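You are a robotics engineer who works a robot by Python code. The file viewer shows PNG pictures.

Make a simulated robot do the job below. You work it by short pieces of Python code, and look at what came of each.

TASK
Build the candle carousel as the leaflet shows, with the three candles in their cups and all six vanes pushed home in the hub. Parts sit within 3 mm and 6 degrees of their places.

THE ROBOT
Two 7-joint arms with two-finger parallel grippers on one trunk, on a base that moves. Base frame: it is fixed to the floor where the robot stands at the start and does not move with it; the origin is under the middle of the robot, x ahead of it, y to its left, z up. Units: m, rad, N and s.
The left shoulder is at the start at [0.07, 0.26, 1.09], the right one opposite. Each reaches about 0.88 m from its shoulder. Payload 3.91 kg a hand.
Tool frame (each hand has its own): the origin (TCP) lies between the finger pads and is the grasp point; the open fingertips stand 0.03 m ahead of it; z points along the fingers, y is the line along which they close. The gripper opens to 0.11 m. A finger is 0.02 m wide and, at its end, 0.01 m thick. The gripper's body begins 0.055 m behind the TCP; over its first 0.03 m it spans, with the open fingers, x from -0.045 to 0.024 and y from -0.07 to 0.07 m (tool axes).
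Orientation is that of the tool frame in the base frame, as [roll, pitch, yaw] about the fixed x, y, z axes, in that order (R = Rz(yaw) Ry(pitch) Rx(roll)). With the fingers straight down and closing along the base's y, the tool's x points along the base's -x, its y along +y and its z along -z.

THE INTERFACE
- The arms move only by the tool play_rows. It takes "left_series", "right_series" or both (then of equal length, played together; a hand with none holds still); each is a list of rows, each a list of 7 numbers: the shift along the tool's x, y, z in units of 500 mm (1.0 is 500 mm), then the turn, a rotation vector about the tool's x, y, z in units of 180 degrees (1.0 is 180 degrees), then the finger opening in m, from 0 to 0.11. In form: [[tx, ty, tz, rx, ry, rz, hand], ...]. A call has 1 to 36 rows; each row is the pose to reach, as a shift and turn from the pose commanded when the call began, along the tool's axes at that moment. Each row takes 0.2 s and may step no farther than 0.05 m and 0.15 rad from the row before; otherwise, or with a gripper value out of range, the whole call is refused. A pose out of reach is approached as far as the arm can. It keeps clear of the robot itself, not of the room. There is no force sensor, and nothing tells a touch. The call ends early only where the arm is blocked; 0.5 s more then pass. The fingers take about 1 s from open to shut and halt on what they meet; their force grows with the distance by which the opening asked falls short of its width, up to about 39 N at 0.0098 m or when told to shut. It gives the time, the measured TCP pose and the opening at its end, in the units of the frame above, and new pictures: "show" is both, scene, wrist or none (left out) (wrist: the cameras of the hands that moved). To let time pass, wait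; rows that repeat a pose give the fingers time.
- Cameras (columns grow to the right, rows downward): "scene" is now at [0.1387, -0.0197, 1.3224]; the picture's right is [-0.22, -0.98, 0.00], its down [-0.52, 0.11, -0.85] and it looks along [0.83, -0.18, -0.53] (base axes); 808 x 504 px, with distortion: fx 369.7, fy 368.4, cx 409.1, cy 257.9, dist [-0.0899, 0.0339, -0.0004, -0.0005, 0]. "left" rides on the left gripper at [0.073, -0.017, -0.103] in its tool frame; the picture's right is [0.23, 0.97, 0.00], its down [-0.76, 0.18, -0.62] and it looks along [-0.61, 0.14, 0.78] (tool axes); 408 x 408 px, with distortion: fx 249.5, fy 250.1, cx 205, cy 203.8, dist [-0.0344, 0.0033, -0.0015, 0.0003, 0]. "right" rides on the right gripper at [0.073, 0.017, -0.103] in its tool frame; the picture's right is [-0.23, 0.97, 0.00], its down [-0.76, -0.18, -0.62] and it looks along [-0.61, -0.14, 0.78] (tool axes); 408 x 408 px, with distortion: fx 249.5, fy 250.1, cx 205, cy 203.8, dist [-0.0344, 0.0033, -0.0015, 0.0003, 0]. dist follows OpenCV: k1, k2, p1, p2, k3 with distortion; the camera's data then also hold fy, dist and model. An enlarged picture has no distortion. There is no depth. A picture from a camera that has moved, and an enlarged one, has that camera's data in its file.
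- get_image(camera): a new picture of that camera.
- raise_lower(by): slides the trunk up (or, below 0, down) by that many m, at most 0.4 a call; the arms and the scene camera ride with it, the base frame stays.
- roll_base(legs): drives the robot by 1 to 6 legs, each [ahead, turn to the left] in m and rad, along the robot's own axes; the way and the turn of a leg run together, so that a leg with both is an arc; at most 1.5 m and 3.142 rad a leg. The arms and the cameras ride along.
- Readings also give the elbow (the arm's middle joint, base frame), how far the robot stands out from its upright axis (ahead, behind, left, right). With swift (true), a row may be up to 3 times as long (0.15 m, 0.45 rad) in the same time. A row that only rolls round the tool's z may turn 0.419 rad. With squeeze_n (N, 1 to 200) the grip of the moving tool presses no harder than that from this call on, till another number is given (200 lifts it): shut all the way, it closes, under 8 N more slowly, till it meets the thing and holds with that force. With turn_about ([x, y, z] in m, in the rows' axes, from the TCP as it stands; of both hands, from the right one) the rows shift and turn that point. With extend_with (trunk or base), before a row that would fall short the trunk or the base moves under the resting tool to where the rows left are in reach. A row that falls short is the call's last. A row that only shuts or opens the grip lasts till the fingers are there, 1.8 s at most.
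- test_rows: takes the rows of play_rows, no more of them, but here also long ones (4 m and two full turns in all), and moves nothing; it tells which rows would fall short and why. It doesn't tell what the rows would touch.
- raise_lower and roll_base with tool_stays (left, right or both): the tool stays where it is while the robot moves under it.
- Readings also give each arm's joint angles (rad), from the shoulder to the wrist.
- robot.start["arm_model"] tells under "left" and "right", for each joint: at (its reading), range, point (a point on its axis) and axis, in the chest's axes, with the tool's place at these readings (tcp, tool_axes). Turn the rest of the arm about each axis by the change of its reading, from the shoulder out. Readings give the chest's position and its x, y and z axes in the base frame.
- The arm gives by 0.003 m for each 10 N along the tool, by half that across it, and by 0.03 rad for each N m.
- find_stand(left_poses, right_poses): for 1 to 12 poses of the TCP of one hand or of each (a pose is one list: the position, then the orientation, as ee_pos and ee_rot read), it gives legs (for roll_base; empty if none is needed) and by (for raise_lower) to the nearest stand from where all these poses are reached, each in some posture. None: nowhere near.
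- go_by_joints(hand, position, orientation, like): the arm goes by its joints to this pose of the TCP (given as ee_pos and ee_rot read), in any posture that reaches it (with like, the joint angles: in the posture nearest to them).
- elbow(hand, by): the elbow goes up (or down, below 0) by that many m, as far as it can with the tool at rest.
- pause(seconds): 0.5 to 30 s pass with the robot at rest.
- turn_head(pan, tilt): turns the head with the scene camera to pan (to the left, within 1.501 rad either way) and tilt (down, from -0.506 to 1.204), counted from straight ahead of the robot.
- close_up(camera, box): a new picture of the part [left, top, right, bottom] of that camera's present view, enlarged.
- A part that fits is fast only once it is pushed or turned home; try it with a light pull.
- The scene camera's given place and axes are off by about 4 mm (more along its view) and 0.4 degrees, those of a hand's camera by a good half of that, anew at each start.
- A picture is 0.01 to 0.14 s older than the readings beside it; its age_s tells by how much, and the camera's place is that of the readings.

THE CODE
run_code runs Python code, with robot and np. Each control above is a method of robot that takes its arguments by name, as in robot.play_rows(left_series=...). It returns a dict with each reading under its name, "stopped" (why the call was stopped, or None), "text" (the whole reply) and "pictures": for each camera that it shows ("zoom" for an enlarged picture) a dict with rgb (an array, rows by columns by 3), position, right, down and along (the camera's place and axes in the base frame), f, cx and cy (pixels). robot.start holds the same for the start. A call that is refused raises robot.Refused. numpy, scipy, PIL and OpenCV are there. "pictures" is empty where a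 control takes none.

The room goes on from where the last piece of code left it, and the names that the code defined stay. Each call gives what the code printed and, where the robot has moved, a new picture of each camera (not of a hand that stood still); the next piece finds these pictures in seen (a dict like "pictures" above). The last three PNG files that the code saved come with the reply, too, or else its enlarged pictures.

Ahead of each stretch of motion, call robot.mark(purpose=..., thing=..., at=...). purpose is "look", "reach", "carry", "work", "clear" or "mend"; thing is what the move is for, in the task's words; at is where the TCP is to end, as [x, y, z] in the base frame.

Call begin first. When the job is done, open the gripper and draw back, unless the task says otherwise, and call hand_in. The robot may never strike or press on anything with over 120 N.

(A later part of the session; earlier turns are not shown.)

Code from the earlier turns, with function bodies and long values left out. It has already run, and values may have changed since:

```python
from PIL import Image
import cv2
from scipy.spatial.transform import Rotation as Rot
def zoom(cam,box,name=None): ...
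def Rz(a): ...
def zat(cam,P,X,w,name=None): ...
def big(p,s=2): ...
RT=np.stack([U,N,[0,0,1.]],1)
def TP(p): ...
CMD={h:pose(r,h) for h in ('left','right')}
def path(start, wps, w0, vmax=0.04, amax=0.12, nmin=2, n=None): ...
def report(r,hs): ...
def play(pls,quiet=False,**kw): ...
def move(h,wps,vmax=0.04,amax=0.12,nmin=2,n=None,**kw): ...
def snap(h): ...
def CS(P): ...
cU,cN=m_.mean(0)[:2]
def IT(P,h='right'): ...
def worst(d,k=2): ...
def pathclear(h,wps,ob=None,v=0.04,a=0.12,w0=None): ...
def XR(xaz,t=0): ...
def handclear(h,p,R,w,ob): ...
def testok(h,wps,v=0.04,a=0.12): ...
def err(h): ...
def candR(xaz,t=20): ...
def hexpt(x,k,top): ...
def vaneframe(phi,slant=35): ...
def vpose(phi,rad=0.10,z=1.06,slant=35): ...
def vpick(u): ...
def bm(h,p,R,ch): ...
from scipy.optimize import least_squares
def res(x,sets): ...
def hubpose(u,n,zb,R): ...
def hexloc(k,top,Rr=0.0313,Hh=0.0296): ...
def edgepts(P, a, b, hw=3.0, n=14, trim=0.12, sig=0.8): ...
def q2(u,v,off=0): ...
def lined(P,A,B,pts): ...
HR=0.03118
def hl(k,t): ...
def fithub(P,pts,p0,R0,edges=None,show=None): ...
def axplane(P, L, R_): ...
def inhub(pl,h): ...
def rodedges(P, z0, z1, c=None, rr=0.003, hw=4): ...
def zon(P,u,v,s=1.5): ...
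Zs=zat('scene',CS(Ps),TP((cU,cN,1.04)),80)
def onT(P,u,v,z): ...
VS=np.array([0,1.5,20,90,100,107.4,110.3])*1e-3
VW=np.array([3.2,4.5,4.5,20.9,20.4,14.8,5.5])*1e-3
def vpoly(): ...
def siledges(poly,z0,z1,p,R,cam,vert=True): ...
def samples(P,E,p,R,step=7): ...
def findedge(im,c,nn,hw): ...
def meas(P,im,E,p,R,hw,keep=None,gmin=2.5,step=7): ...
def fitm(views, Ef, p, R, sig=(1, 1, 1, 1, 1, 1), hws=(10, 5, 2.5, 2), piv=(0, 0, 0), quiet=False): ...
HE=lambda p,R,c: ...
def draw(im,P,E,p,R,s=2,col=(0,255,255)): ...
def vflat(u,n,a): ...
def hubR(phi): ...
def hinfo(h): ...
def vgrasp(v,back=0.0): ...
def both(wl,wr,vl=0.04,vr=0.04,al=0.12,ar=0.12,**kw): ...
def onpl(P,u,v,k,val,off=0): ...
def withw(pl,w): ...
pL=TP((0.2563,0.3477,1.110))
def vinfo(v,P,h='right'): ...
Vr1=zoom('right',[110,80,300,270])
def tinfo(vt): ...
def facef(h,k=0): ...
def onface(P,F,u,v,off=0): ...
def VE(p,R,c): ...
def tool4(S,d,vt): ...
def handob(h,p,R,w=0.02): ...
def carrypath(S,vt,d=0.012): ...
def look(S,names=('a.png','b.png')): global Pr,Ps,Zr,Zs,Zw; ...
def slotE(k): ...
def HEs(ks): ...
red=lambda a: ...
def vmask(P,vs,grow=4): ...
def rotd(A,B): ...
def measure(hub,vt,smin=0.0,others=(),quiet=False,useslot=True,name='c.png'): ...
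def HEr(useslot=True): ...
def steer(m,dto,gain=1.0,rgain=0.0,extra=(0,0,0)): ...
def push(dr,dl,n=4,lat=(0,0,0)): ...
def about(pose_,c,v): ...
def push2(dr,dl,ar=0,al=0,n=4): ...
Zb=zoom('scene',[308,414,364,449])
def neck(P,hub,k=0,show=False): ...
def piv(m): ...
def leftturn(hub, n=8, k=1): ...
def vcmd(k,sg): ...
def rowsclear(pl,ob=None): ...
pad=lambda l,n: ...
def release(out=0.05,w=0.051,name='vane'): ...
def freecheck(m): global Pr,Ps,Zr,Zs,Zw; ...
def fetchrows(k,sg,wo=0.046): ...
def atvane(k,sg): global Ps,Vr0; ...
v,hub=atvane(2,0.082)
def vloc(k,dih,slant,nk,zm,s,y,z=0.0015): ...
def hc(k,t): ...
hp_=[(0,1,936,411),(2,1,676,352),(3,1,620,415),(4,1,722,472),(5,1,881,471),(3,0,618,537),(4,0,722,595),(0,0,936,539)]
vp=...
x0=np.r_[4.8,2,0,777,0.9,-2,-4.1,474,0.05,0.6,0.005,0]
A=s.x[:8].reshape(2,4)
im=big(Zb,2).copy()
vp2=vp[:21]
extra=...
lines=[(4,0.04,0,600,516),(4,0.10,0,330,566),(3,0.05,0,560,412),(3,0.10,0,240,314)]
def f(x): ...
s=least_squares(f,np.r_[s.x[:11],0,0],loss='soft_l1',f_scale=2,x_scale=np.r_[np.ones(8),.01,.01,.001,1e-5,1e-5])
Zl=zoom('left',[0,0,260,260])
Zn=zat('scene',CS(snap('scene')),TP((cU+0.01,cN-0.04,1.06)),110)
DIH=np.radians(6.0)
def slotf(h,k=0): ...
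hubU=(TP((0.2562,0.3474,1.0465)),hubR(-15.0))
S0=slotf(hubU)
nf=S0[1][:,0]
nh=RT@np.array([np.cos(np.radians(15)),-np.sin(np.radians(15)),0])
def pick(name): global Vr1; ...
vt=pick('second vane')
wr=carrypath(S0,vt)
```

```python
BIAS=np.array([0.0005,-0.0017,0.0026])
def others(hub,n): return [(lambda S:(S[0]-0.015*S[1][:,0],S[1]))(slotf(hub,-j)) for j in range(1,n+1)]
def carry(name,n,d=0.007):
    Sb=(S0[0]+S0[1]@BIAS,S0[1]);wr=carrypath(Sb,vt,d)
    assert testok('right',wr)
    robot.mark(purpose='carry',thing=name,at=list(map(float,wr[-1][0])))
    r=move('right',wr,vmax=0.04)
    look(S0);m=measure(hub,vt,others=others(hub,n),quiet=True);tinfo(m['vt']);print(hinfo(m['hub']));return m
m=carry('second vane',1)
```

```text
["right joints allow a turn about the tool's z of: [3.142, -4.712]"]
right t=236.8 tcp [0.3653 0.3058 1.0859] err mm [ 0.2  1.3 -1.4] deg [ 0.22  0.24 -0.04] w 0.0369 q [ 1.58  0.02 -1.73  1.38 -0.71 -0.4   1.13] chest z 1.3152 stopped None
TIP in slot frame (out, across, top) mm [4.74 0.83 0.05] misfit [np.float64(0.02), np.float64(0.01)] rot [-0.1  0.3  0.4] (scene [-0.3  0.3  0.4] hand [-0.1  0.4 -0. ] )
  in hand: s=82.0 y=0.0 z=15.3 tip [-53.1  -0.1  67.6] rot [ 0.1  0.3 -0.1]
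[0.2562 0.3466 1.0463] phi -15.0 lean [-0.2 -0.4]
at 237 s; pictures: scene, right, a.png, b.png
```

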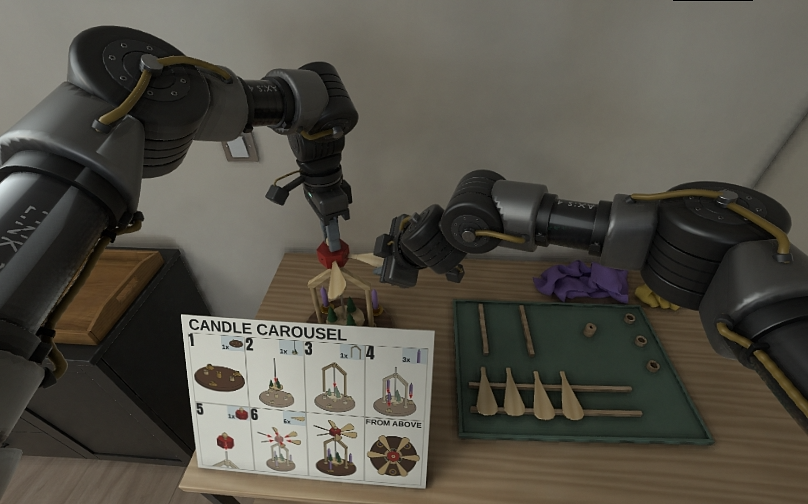

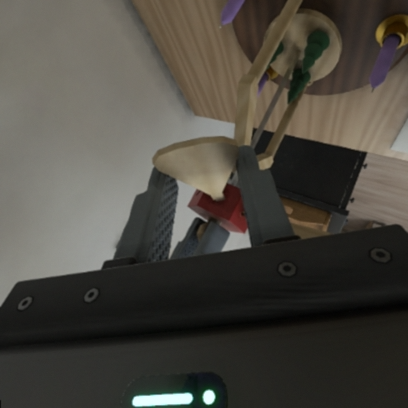

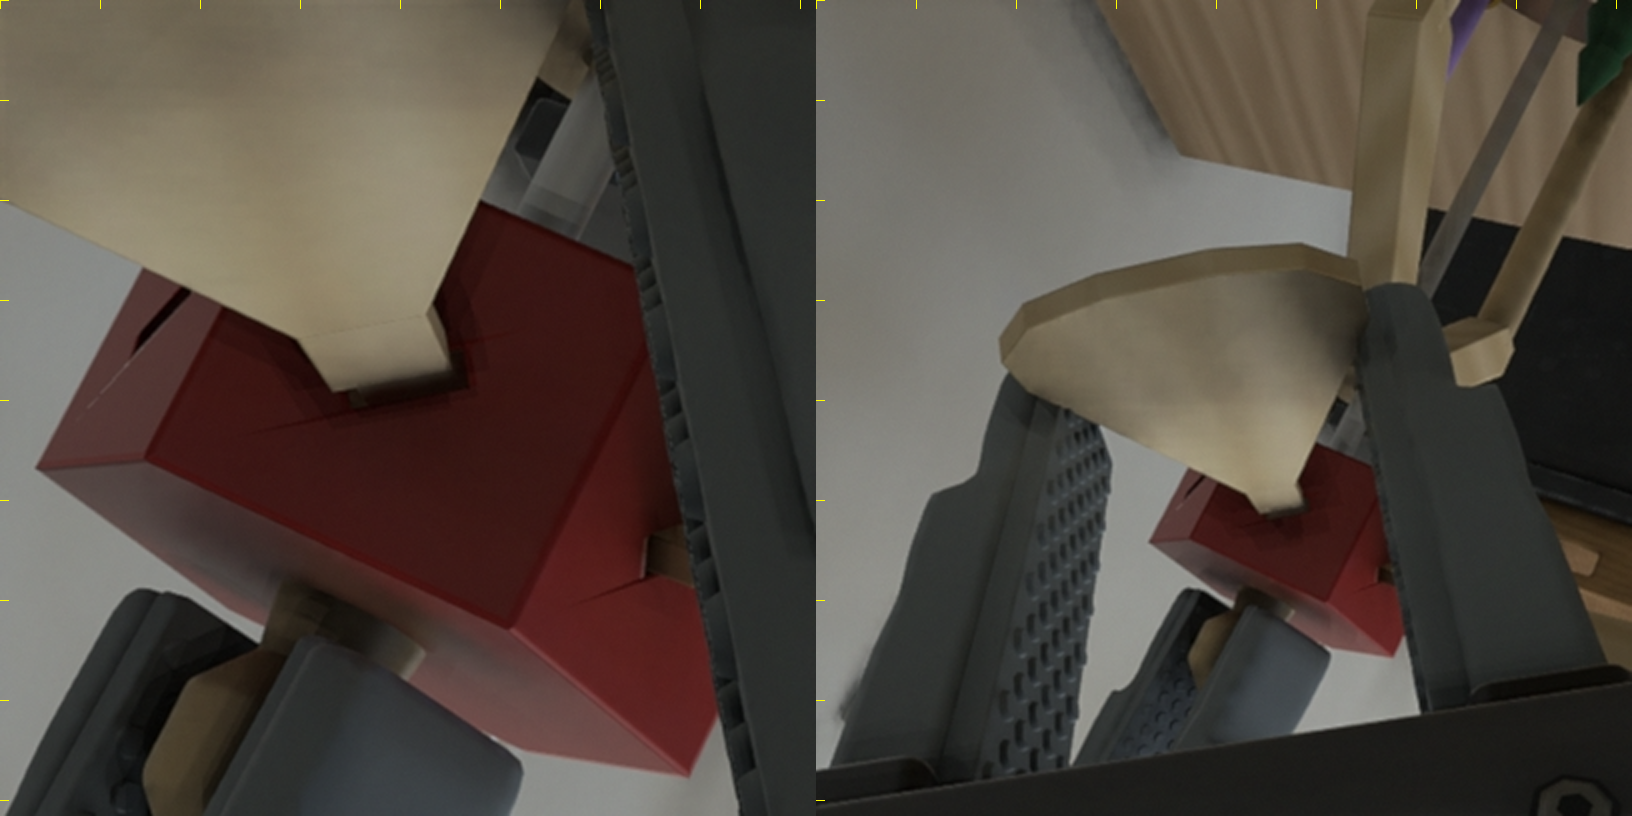

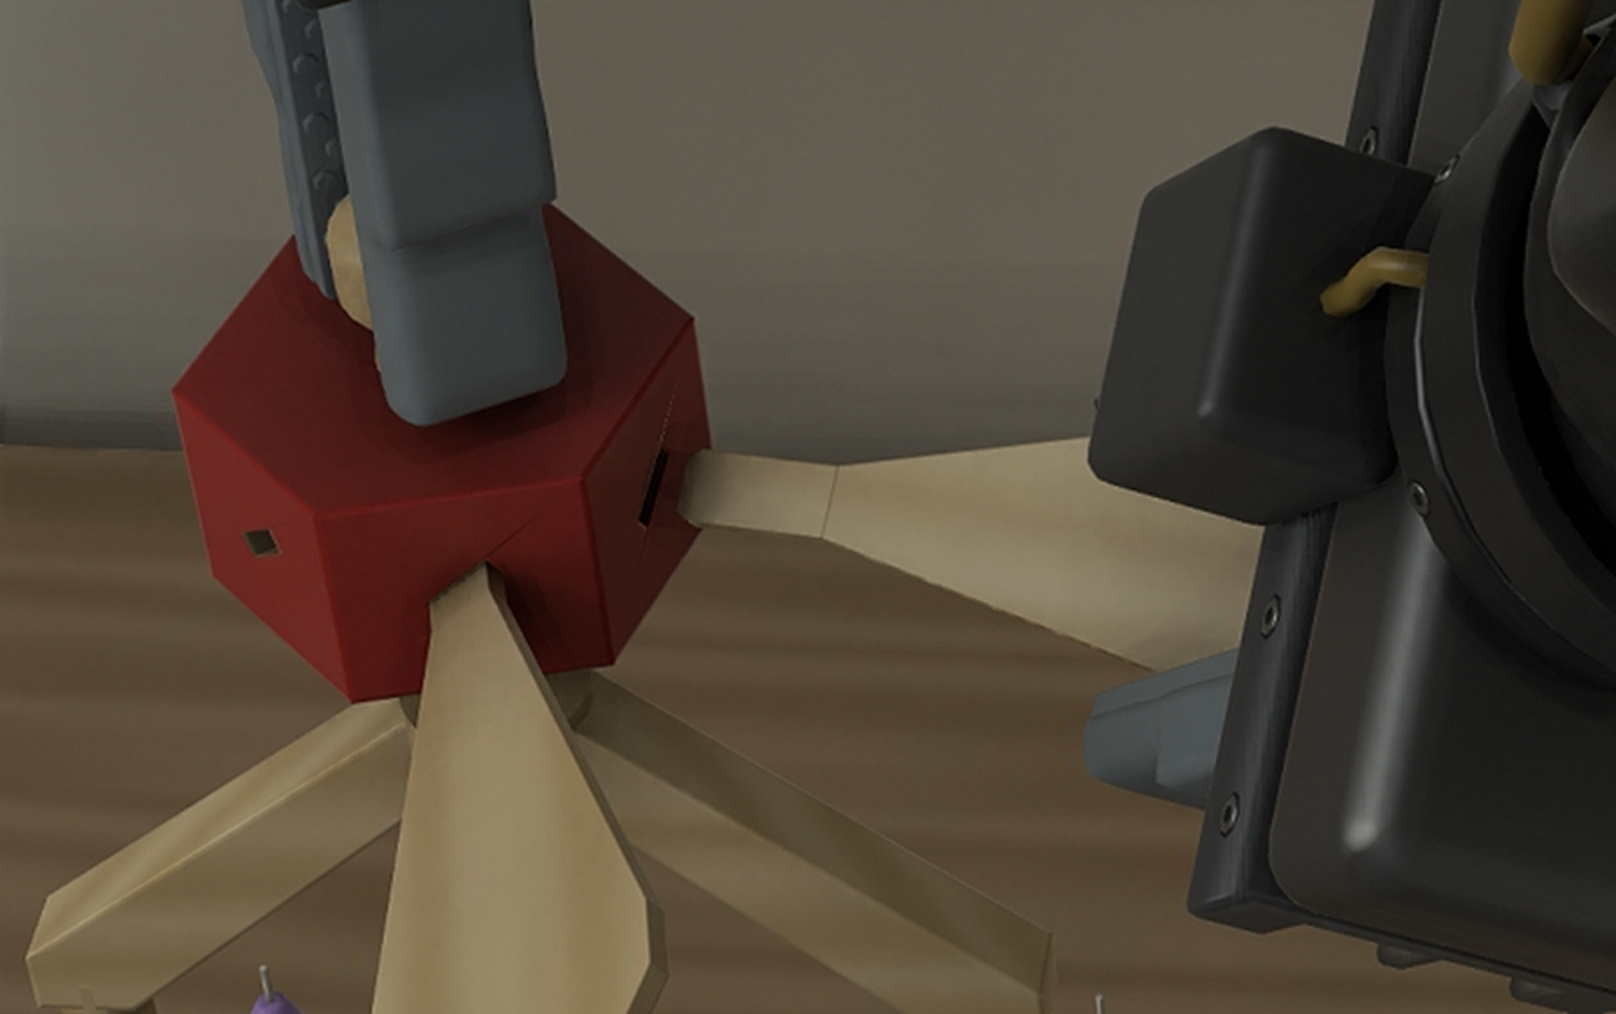

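```python
def feed(m,dto,name,n=4):
    e1=steer(m,0.0015,1.0);e2=steer(m,dto,1.0)
    robot.mark(purpose='work',thing=name,at=list(map(float,steer(m,-0.015,1.0)[0])))
    return play({'right':[(*e1,0.0)]+path(e1,[e2],0.0,n=n)})
def state(m,n,nk=True):
    look(S0);m=measure(m['hub'],m['vt'],smin=0.021,others=others(m['hub'],n),quiet=True,useslot=False);tinfo(m['vt']);print(hinfo(m['hub']))
    if nk: m['neck']=neck(CS(Zs),m['hub'])
    return m
r=feed(m,-0.011,'second vane');report(r,['left']);m=state(m,1)
```

```text
["right joints allow a turn about the tool's z of: [3.142, -4.712]"]
right t=238.2 tcp [0.35   0.3083 1.0844] err mm [ 0.1  0.3 -0.7] deg [ 0.28  0.19 -0.12] w 0.0369 q [ 1.57 -0.02 -1.73  1.34 -0.71 -0.39  1.12] chest z 1.3152 stopped None
left t=238.2 tcp [0.2561 0.3463 1.1101] err mm [-1.4 -1.6  0.1] deg [-0.24 -0.05  0.33] w 0.0185 q [ 1.91  0.17 -2.35  0.99 -1.15  0.69  1.48] chest z 1.3152 stopped None
TIP in slot frame (out, across, top) mm [-8.54 -0.08  0.54] misfit [np.float64(0.1), np.float64(0.05)] rot [0.  0.3 0.1] (scene [-0.   0.3  0.1] hand [ 0.   0.3 -0.3] )
  in hand: s=82.1 y=-0.0 z=15.3 tip [-53.3  -0.1  67.6] rot [ 0.1  0.5 -0. ]
[0.2554 0.3463 1.0464] phi -15.0 lean [-0.1 -0.2]
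  NECK: seam at 10.75 mm (contrast 0.094), red ends at 0.05 -> shows 10.70
at 238 s; pictures: scene, right, a.png, b.png
```

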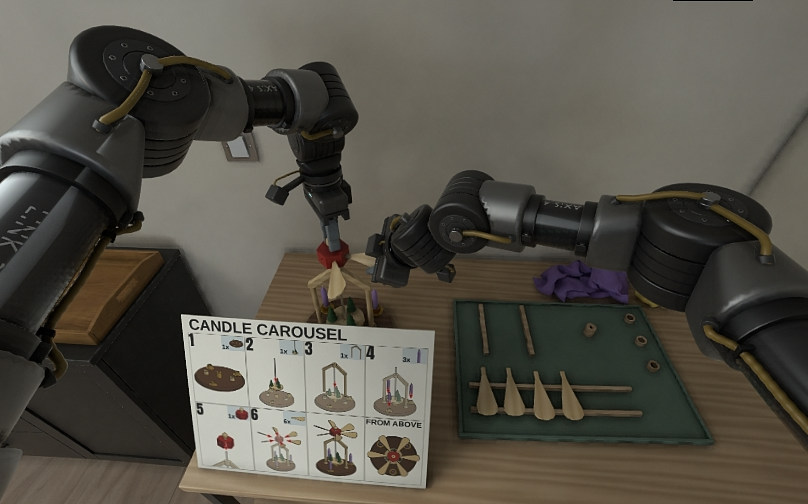

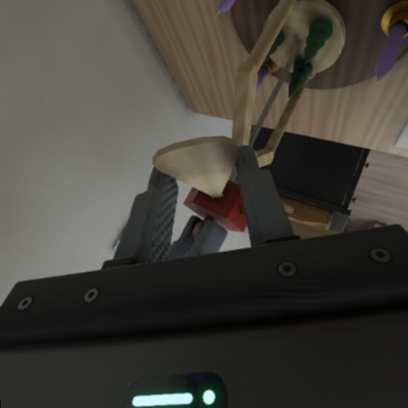

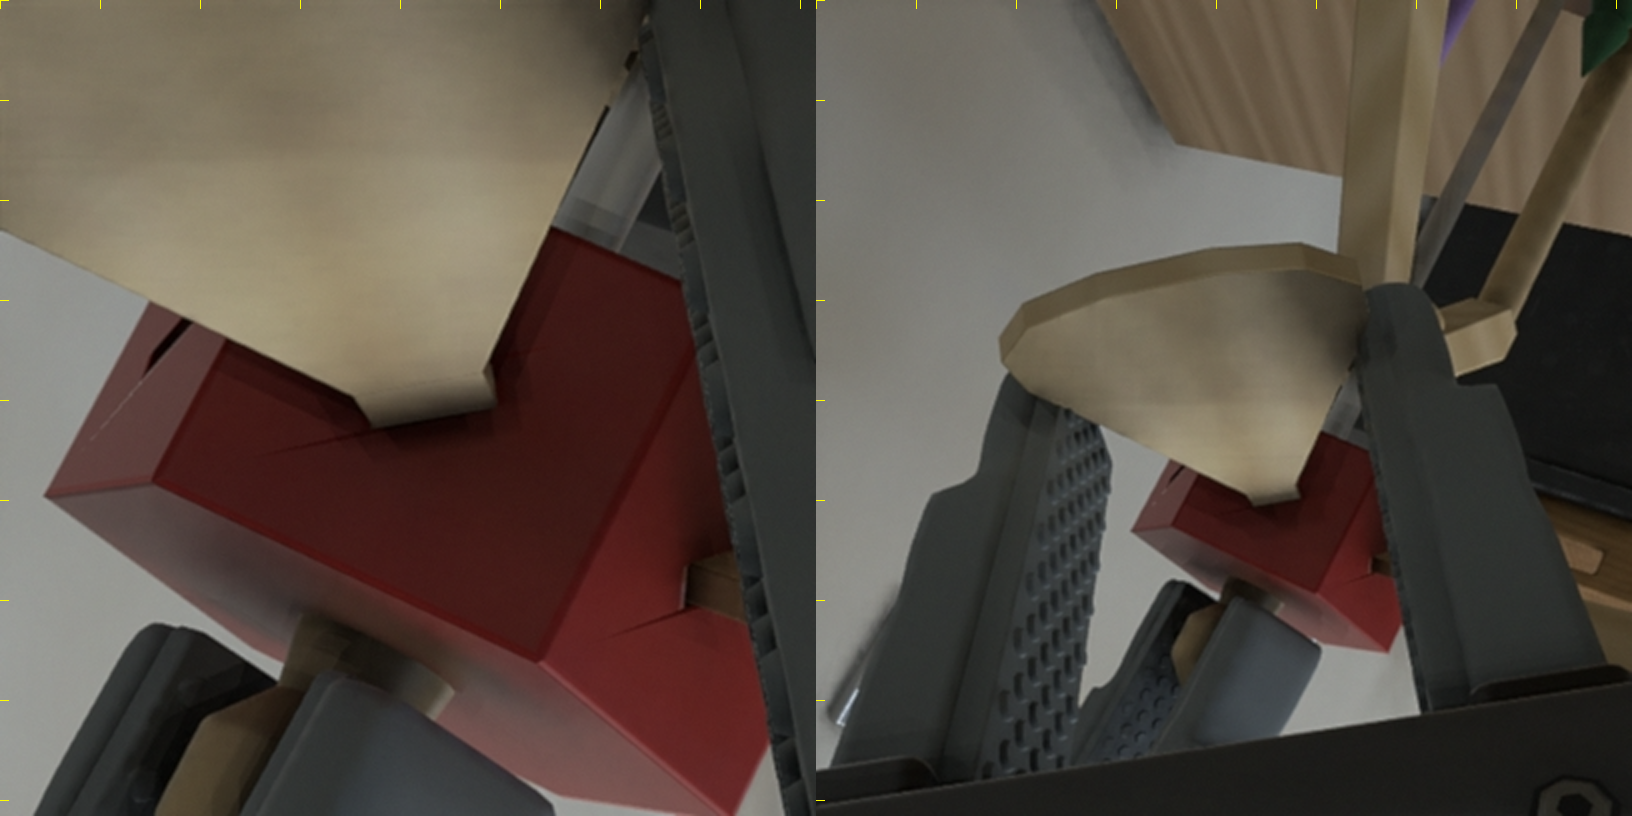

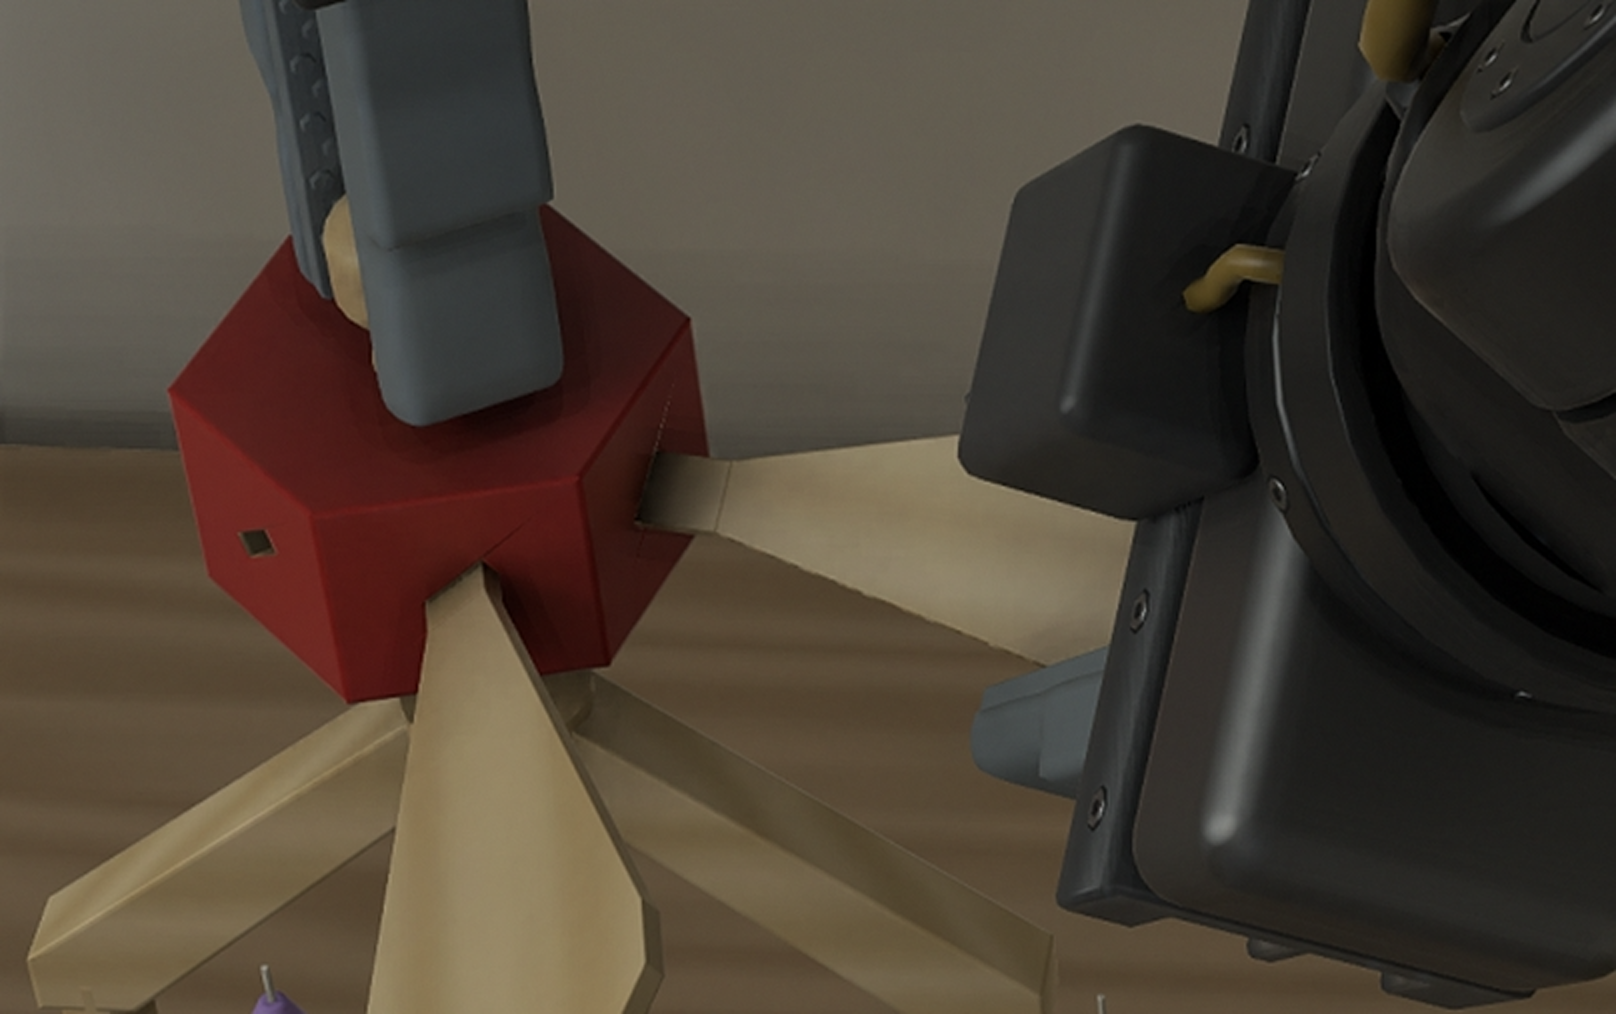

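```python
def push3(dr,dl,n=4):
    pr,Rr=CMD['right'];pl_,Rl=CMD['left']
    return play({'right':path(CMD['right'],[(pr-dr*nf,Rr,0.0)],0.0,n=n),'left':path(CMD['left'],[(pl_+dl*nh,Rl,0.0)],0.0,n=n)})
r=push3(0.008,0.003);m=state(m,1)
```

```text
["left joints allow a turn about the tool's z of: [4.538, -1.745]", "right joints allow a turn about the tool's z of: [3.142, -4.712]"]
right t=239.1 tcp [0.3459 0.3094 1.0841] err mm [ 3.6 -0.6 -0.2] deg [ 0.16 -0.06 -0.28] w 0.0369 q [ 1.57 -0.04 -1.73  1.31 -0.72 -0.39  1.12] chest z 1.3148 stopped None
left t=239.1 tcp [0.2578 0.3467 1.1091] err mm [-2.6 -0.5 -0.9] deg [0.13 0.45 0.37] w 0.0185 q [ 1.91  0.17 -2.35  0.99 -1.15  0.68  1.49] chest z 1.3148 stopped None
TIP in slot frame (out, across, top) mm [-14.32  -0.1    0.28] misfit [np.float64(0.02), np.float64(0.01)] rot [ 0.6 -0.5  0.9] (scene [ 0.6 -0.5  0.9] hand [ 0.6 -0.4  0.4] )
  in hand: s=82.0 y=-0.0 z=15.3 tip [-53.6  -0.2  67. ] rot [ 0.1  0.9 -0.1]
[0.255  0.3461 1.0465] phi -15.2 lean [1.3 0.1]
  NECK: seam at 4.95 mm (contrast 0.050), red ends at 0.10 -> shows 4.85
at 239 s; pictures: scene, right, a.png, b.png
```

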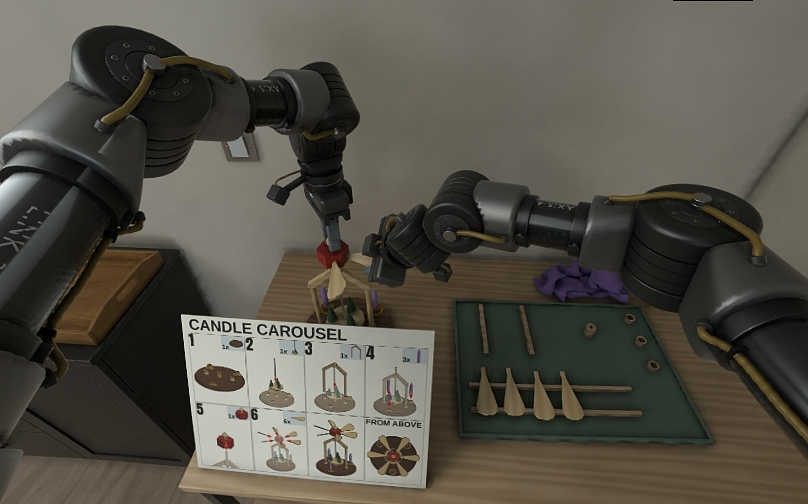

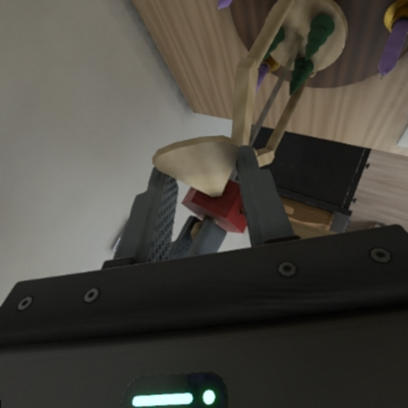

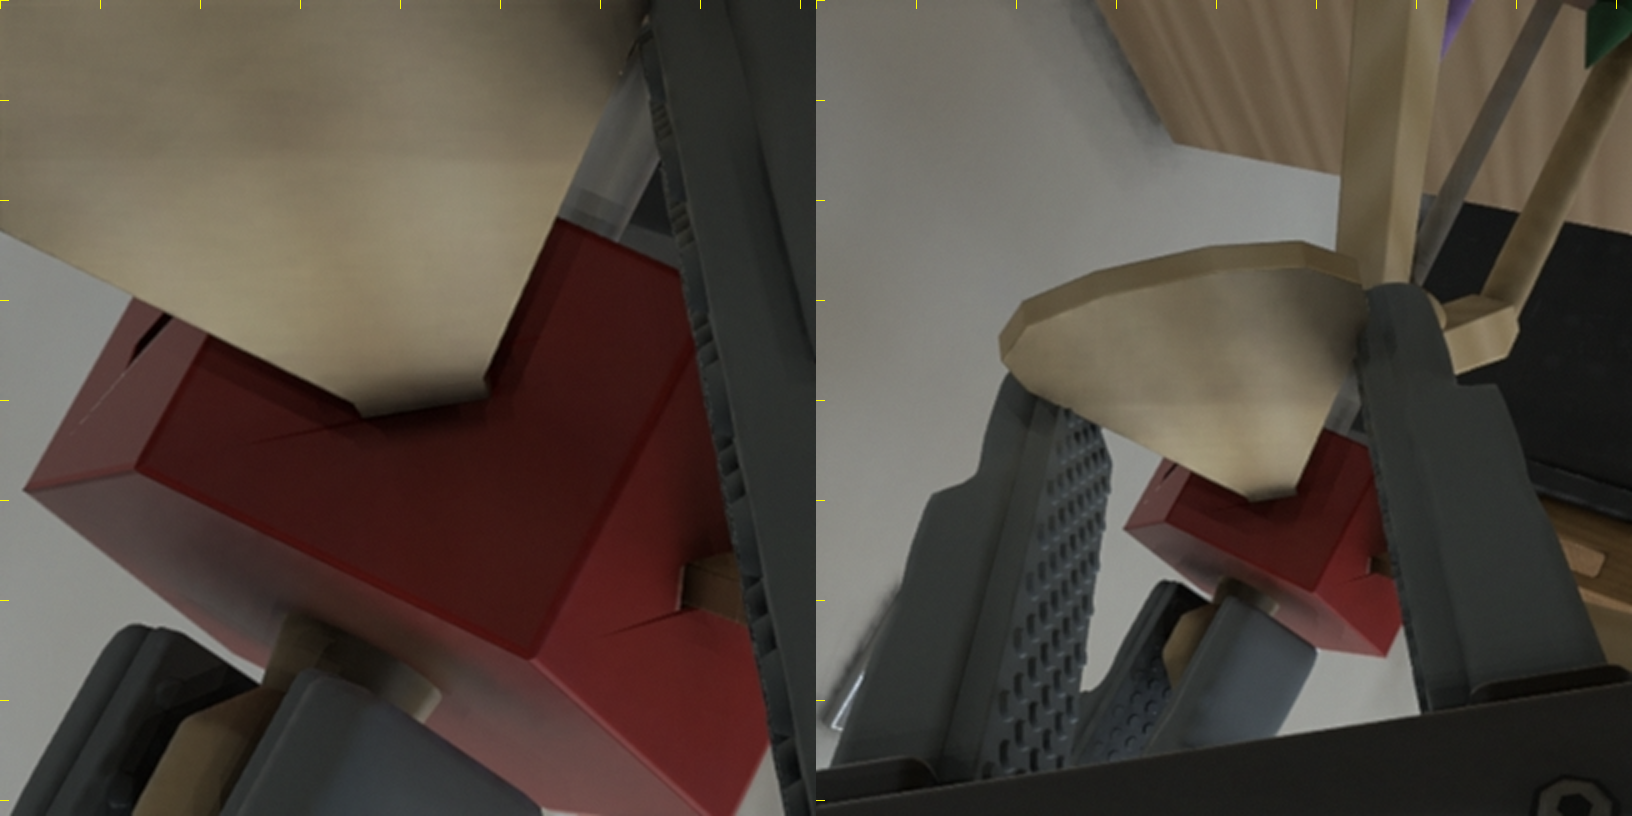

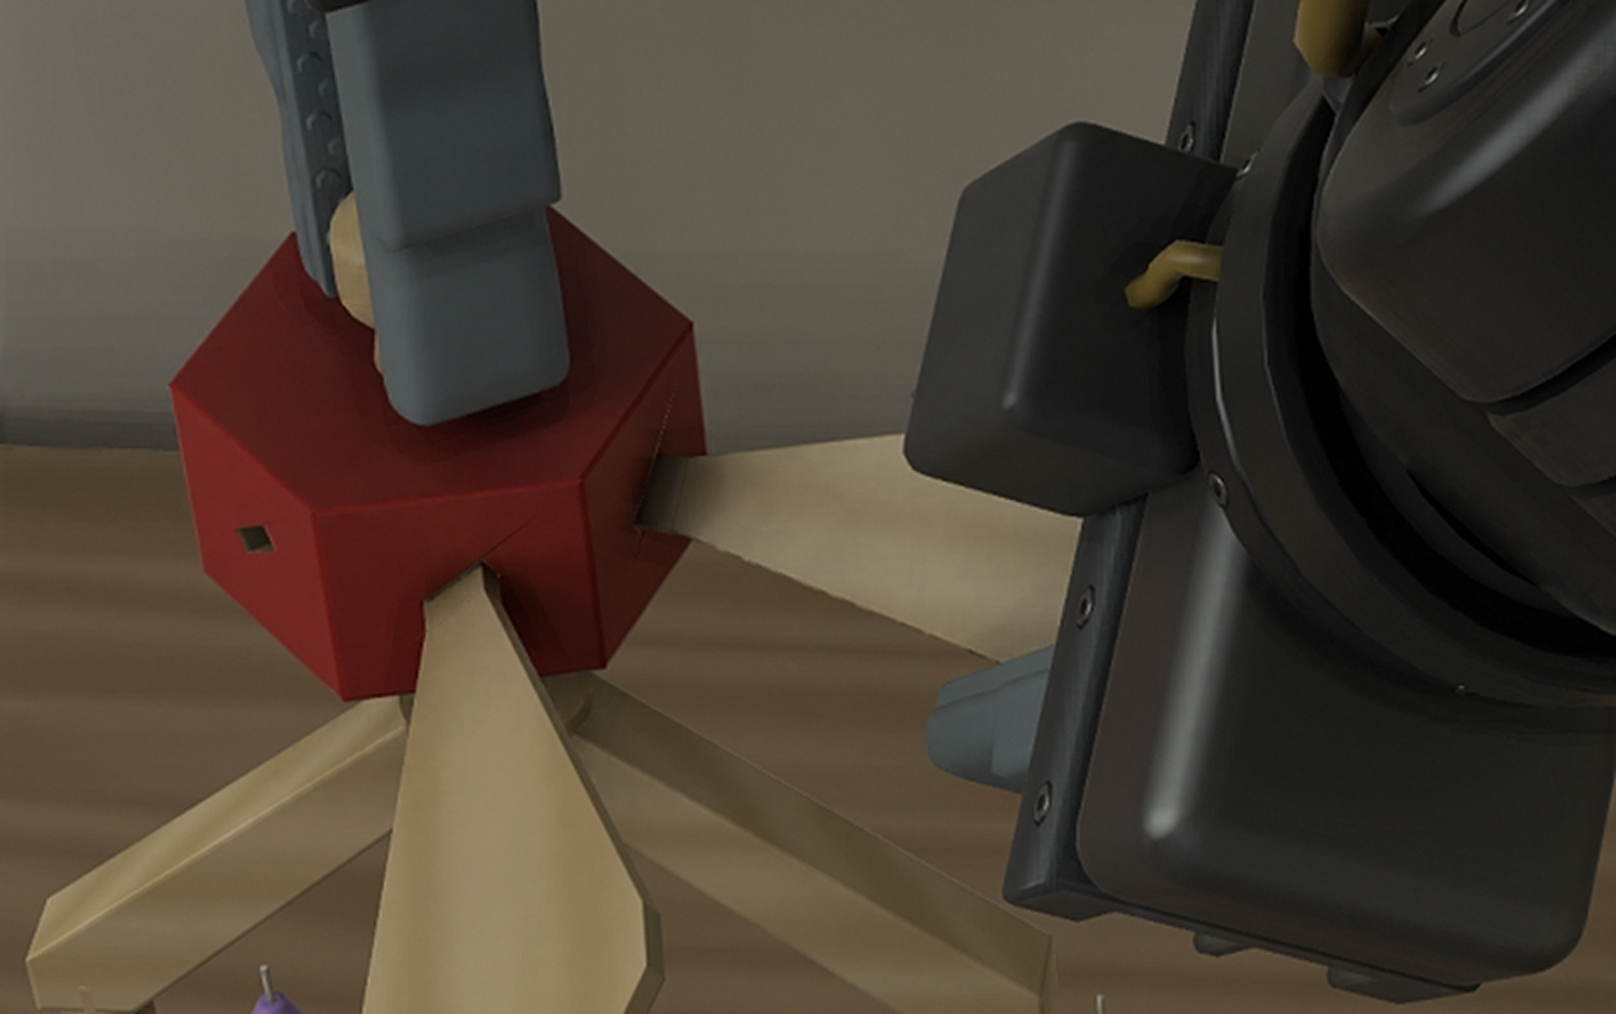

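```python
r=push3(-0.0068,-0.0052,n=4);m=state(m,1)
```

```text
["left joints allow a turn about the tool's z of: [4.538, -1.745]", "right joints allow a turn about the tool's z of: [3.142, -4.712]"]
right t=240.3 tcp [0.3492 0.3092 1.084 ] err mm [ 0.5  0.9 -1. ] deg [0.26 0.31 0.05] w 0.0364 q [ 1.57 -0.03 -1.73  1.33 -0.71 -0.39  1.12] chest z 1.3148 stopped None
left t=240.3 tcp [0.2558 0.3488 1.1091] err mm [ 0.4  0.3 -0.9] deg [-0.11 -0.17  0.15] w 0.0185 q [ 1.91  0.17 -2.35  0.98 -1.15  0.69  1.48] chest z 1.3148 stopped None
TIP in slot frame (out, across, top) mm [-8.66 -0.15  0.31] misfit [np.float64(0.13), np.float64(0.06)] rot [ 0.8 -0.3  0.8] (scene [ 0.6 -0.3  0.8] hand [ 0.8 -0.3  0.4] )
  in hand: s=81.9 y=-0.0 z=15.4 tip [-52.9  -0.2  67.9] rot [ 0.1  0.2 -0.1]
[0.2537 0.3469 1.0464] phi -15.4 lean [0.9 0.2]
  NECK: seam at 10.60 mm (contrast 0.091), red ends at 0.05 -> shows 10.55
at 240 s; pictures: scene, a.png, b.png
```

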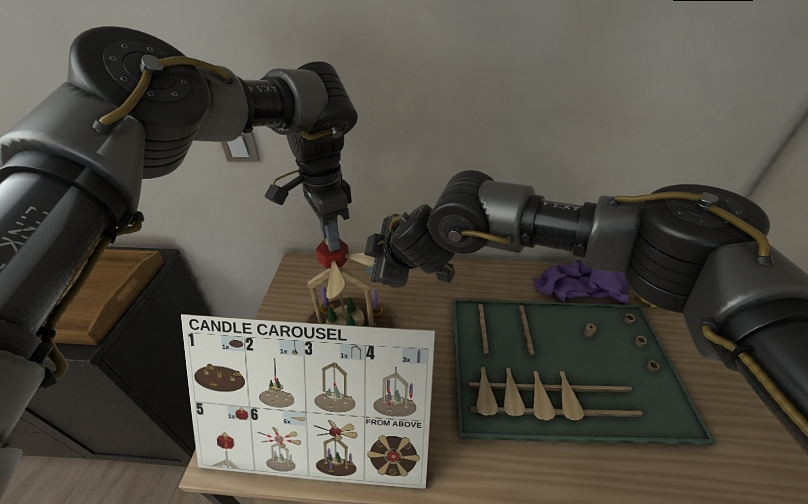

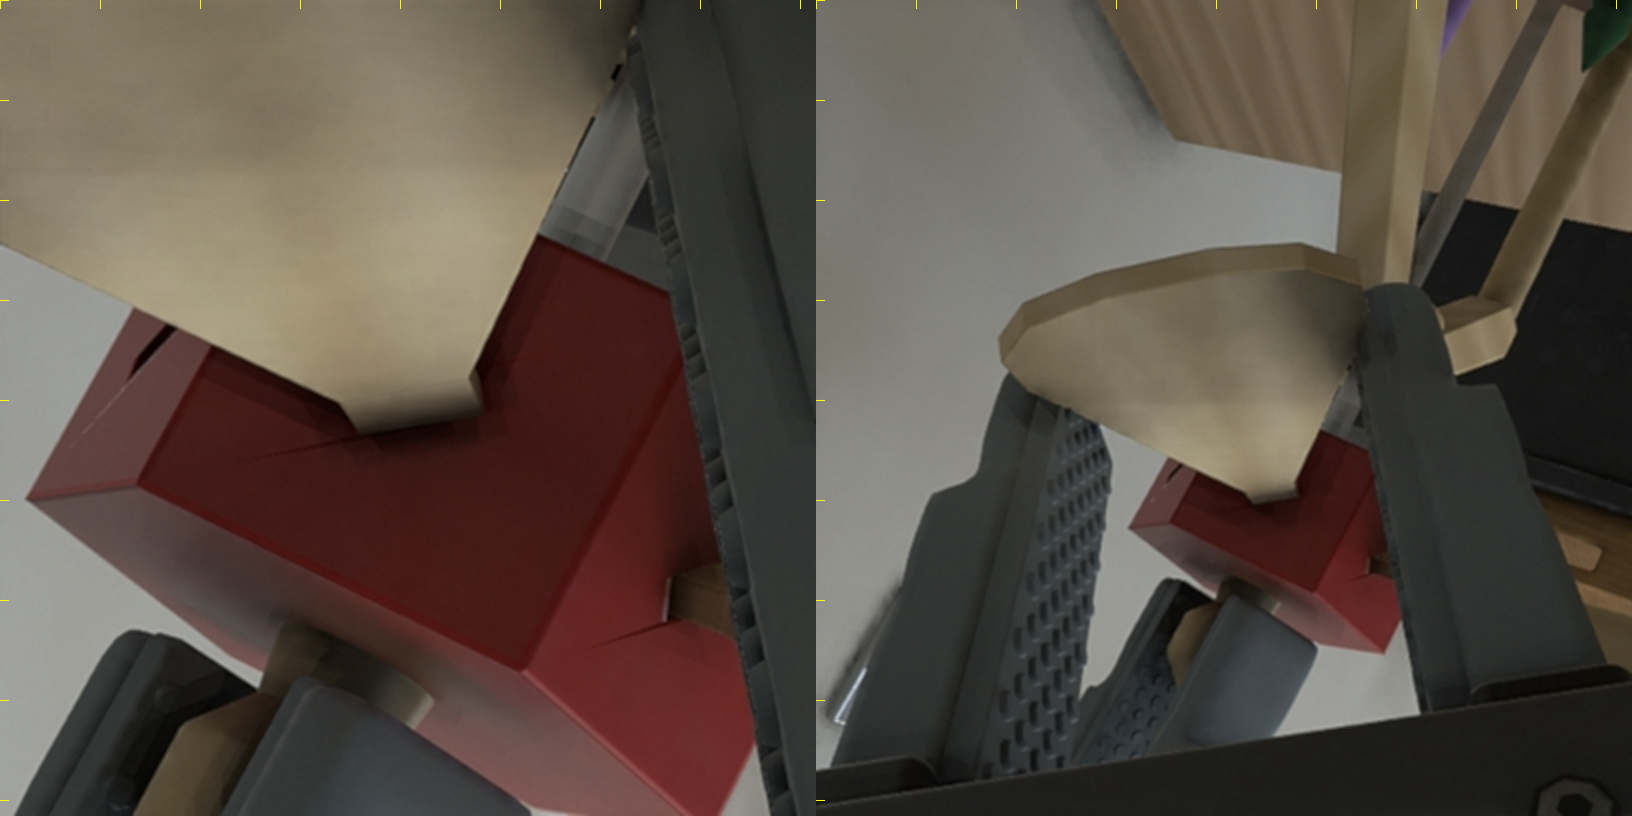

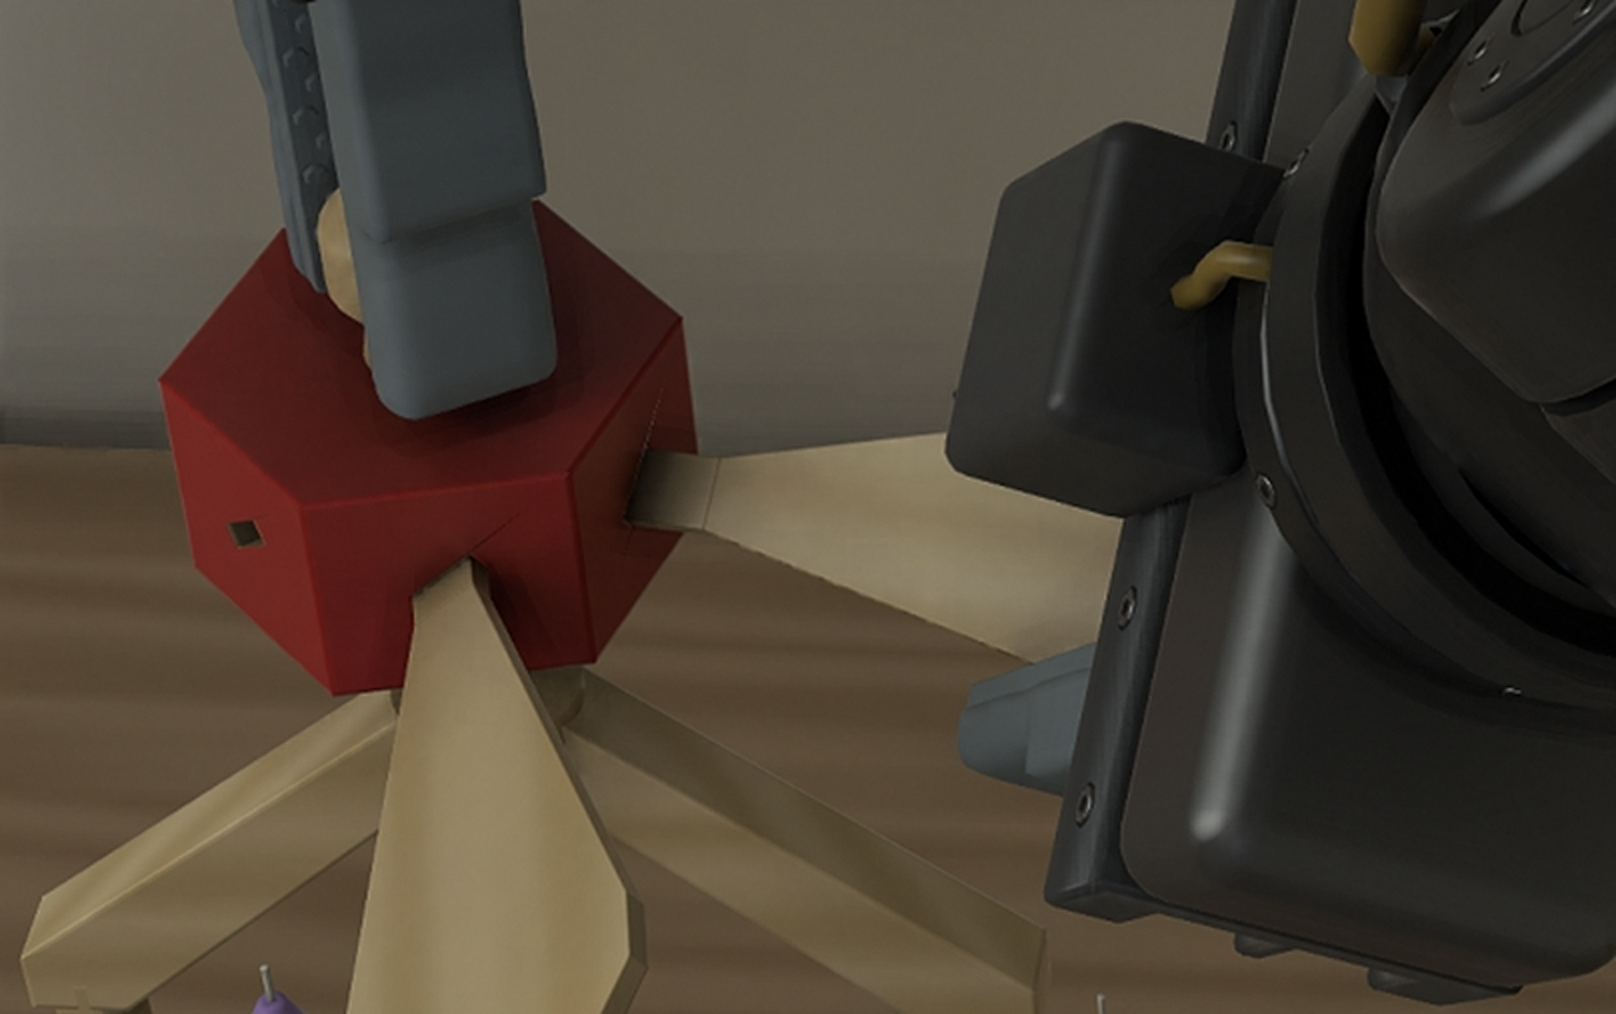

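```python
robot.mark(purpose='work',thing='second vane',at=list(map(float,CMD['right'][0]+0.012*nf)))
r=push3(-0.0125,0.0025,n=4)
look(S0);m=measure(m['hub'],m['vt'],others=others(m['hub'],1),quiet=True);tinfo(m['vt']);print(hinfo(m['hub']))
```

```text
["left joints allow a turn about the tool's z of: [4.538, -1.745]", "right joints allow a turn about the tool's z of: [3.142, -4.712]"]
right t=241.3 tcp [0.3613 0.3061 1.0848] err mm [ 0.5  1.  -1.5] deg [ 0.34  0.15 -0.09] w 0.0364 q [ 1.57  0.01 -1.72  1.37 -0.72 -0.4   1.12] chest z 1.3147 stopped None
left t=241.3 tcp [0.2567 0.3475 1.1101] err mm [-1.1 -0.4  0.1] deg [-0.21 -0.1   0.1 ] w 0.0185 q [ 1.91  0.17 -2.35  0.99 -1.15  0.69  1.48] chest z 1.3147 stopped None
TIP in slot frame (out, across, top) mm [ 2.55 -0.03 -0.42] misfit [np.float64(0.09), np.float64(0.04)] rot [ 0.8 -0.3  1. ] (scene [ 0.7 -0.3  1. ] hand [ 0.8 -0.3  0.5] )
  in hand: s=81.8 y=-0.0 z=15.4 tip [-52.9  -0.2  67.7] rot [ 0.   0.3 -0.2]
[0.2549 0.346  1.0466] phi -15.4 lean [0.9 0.3]
at 241 s; pictures: scene, right, a.png, b.png
```

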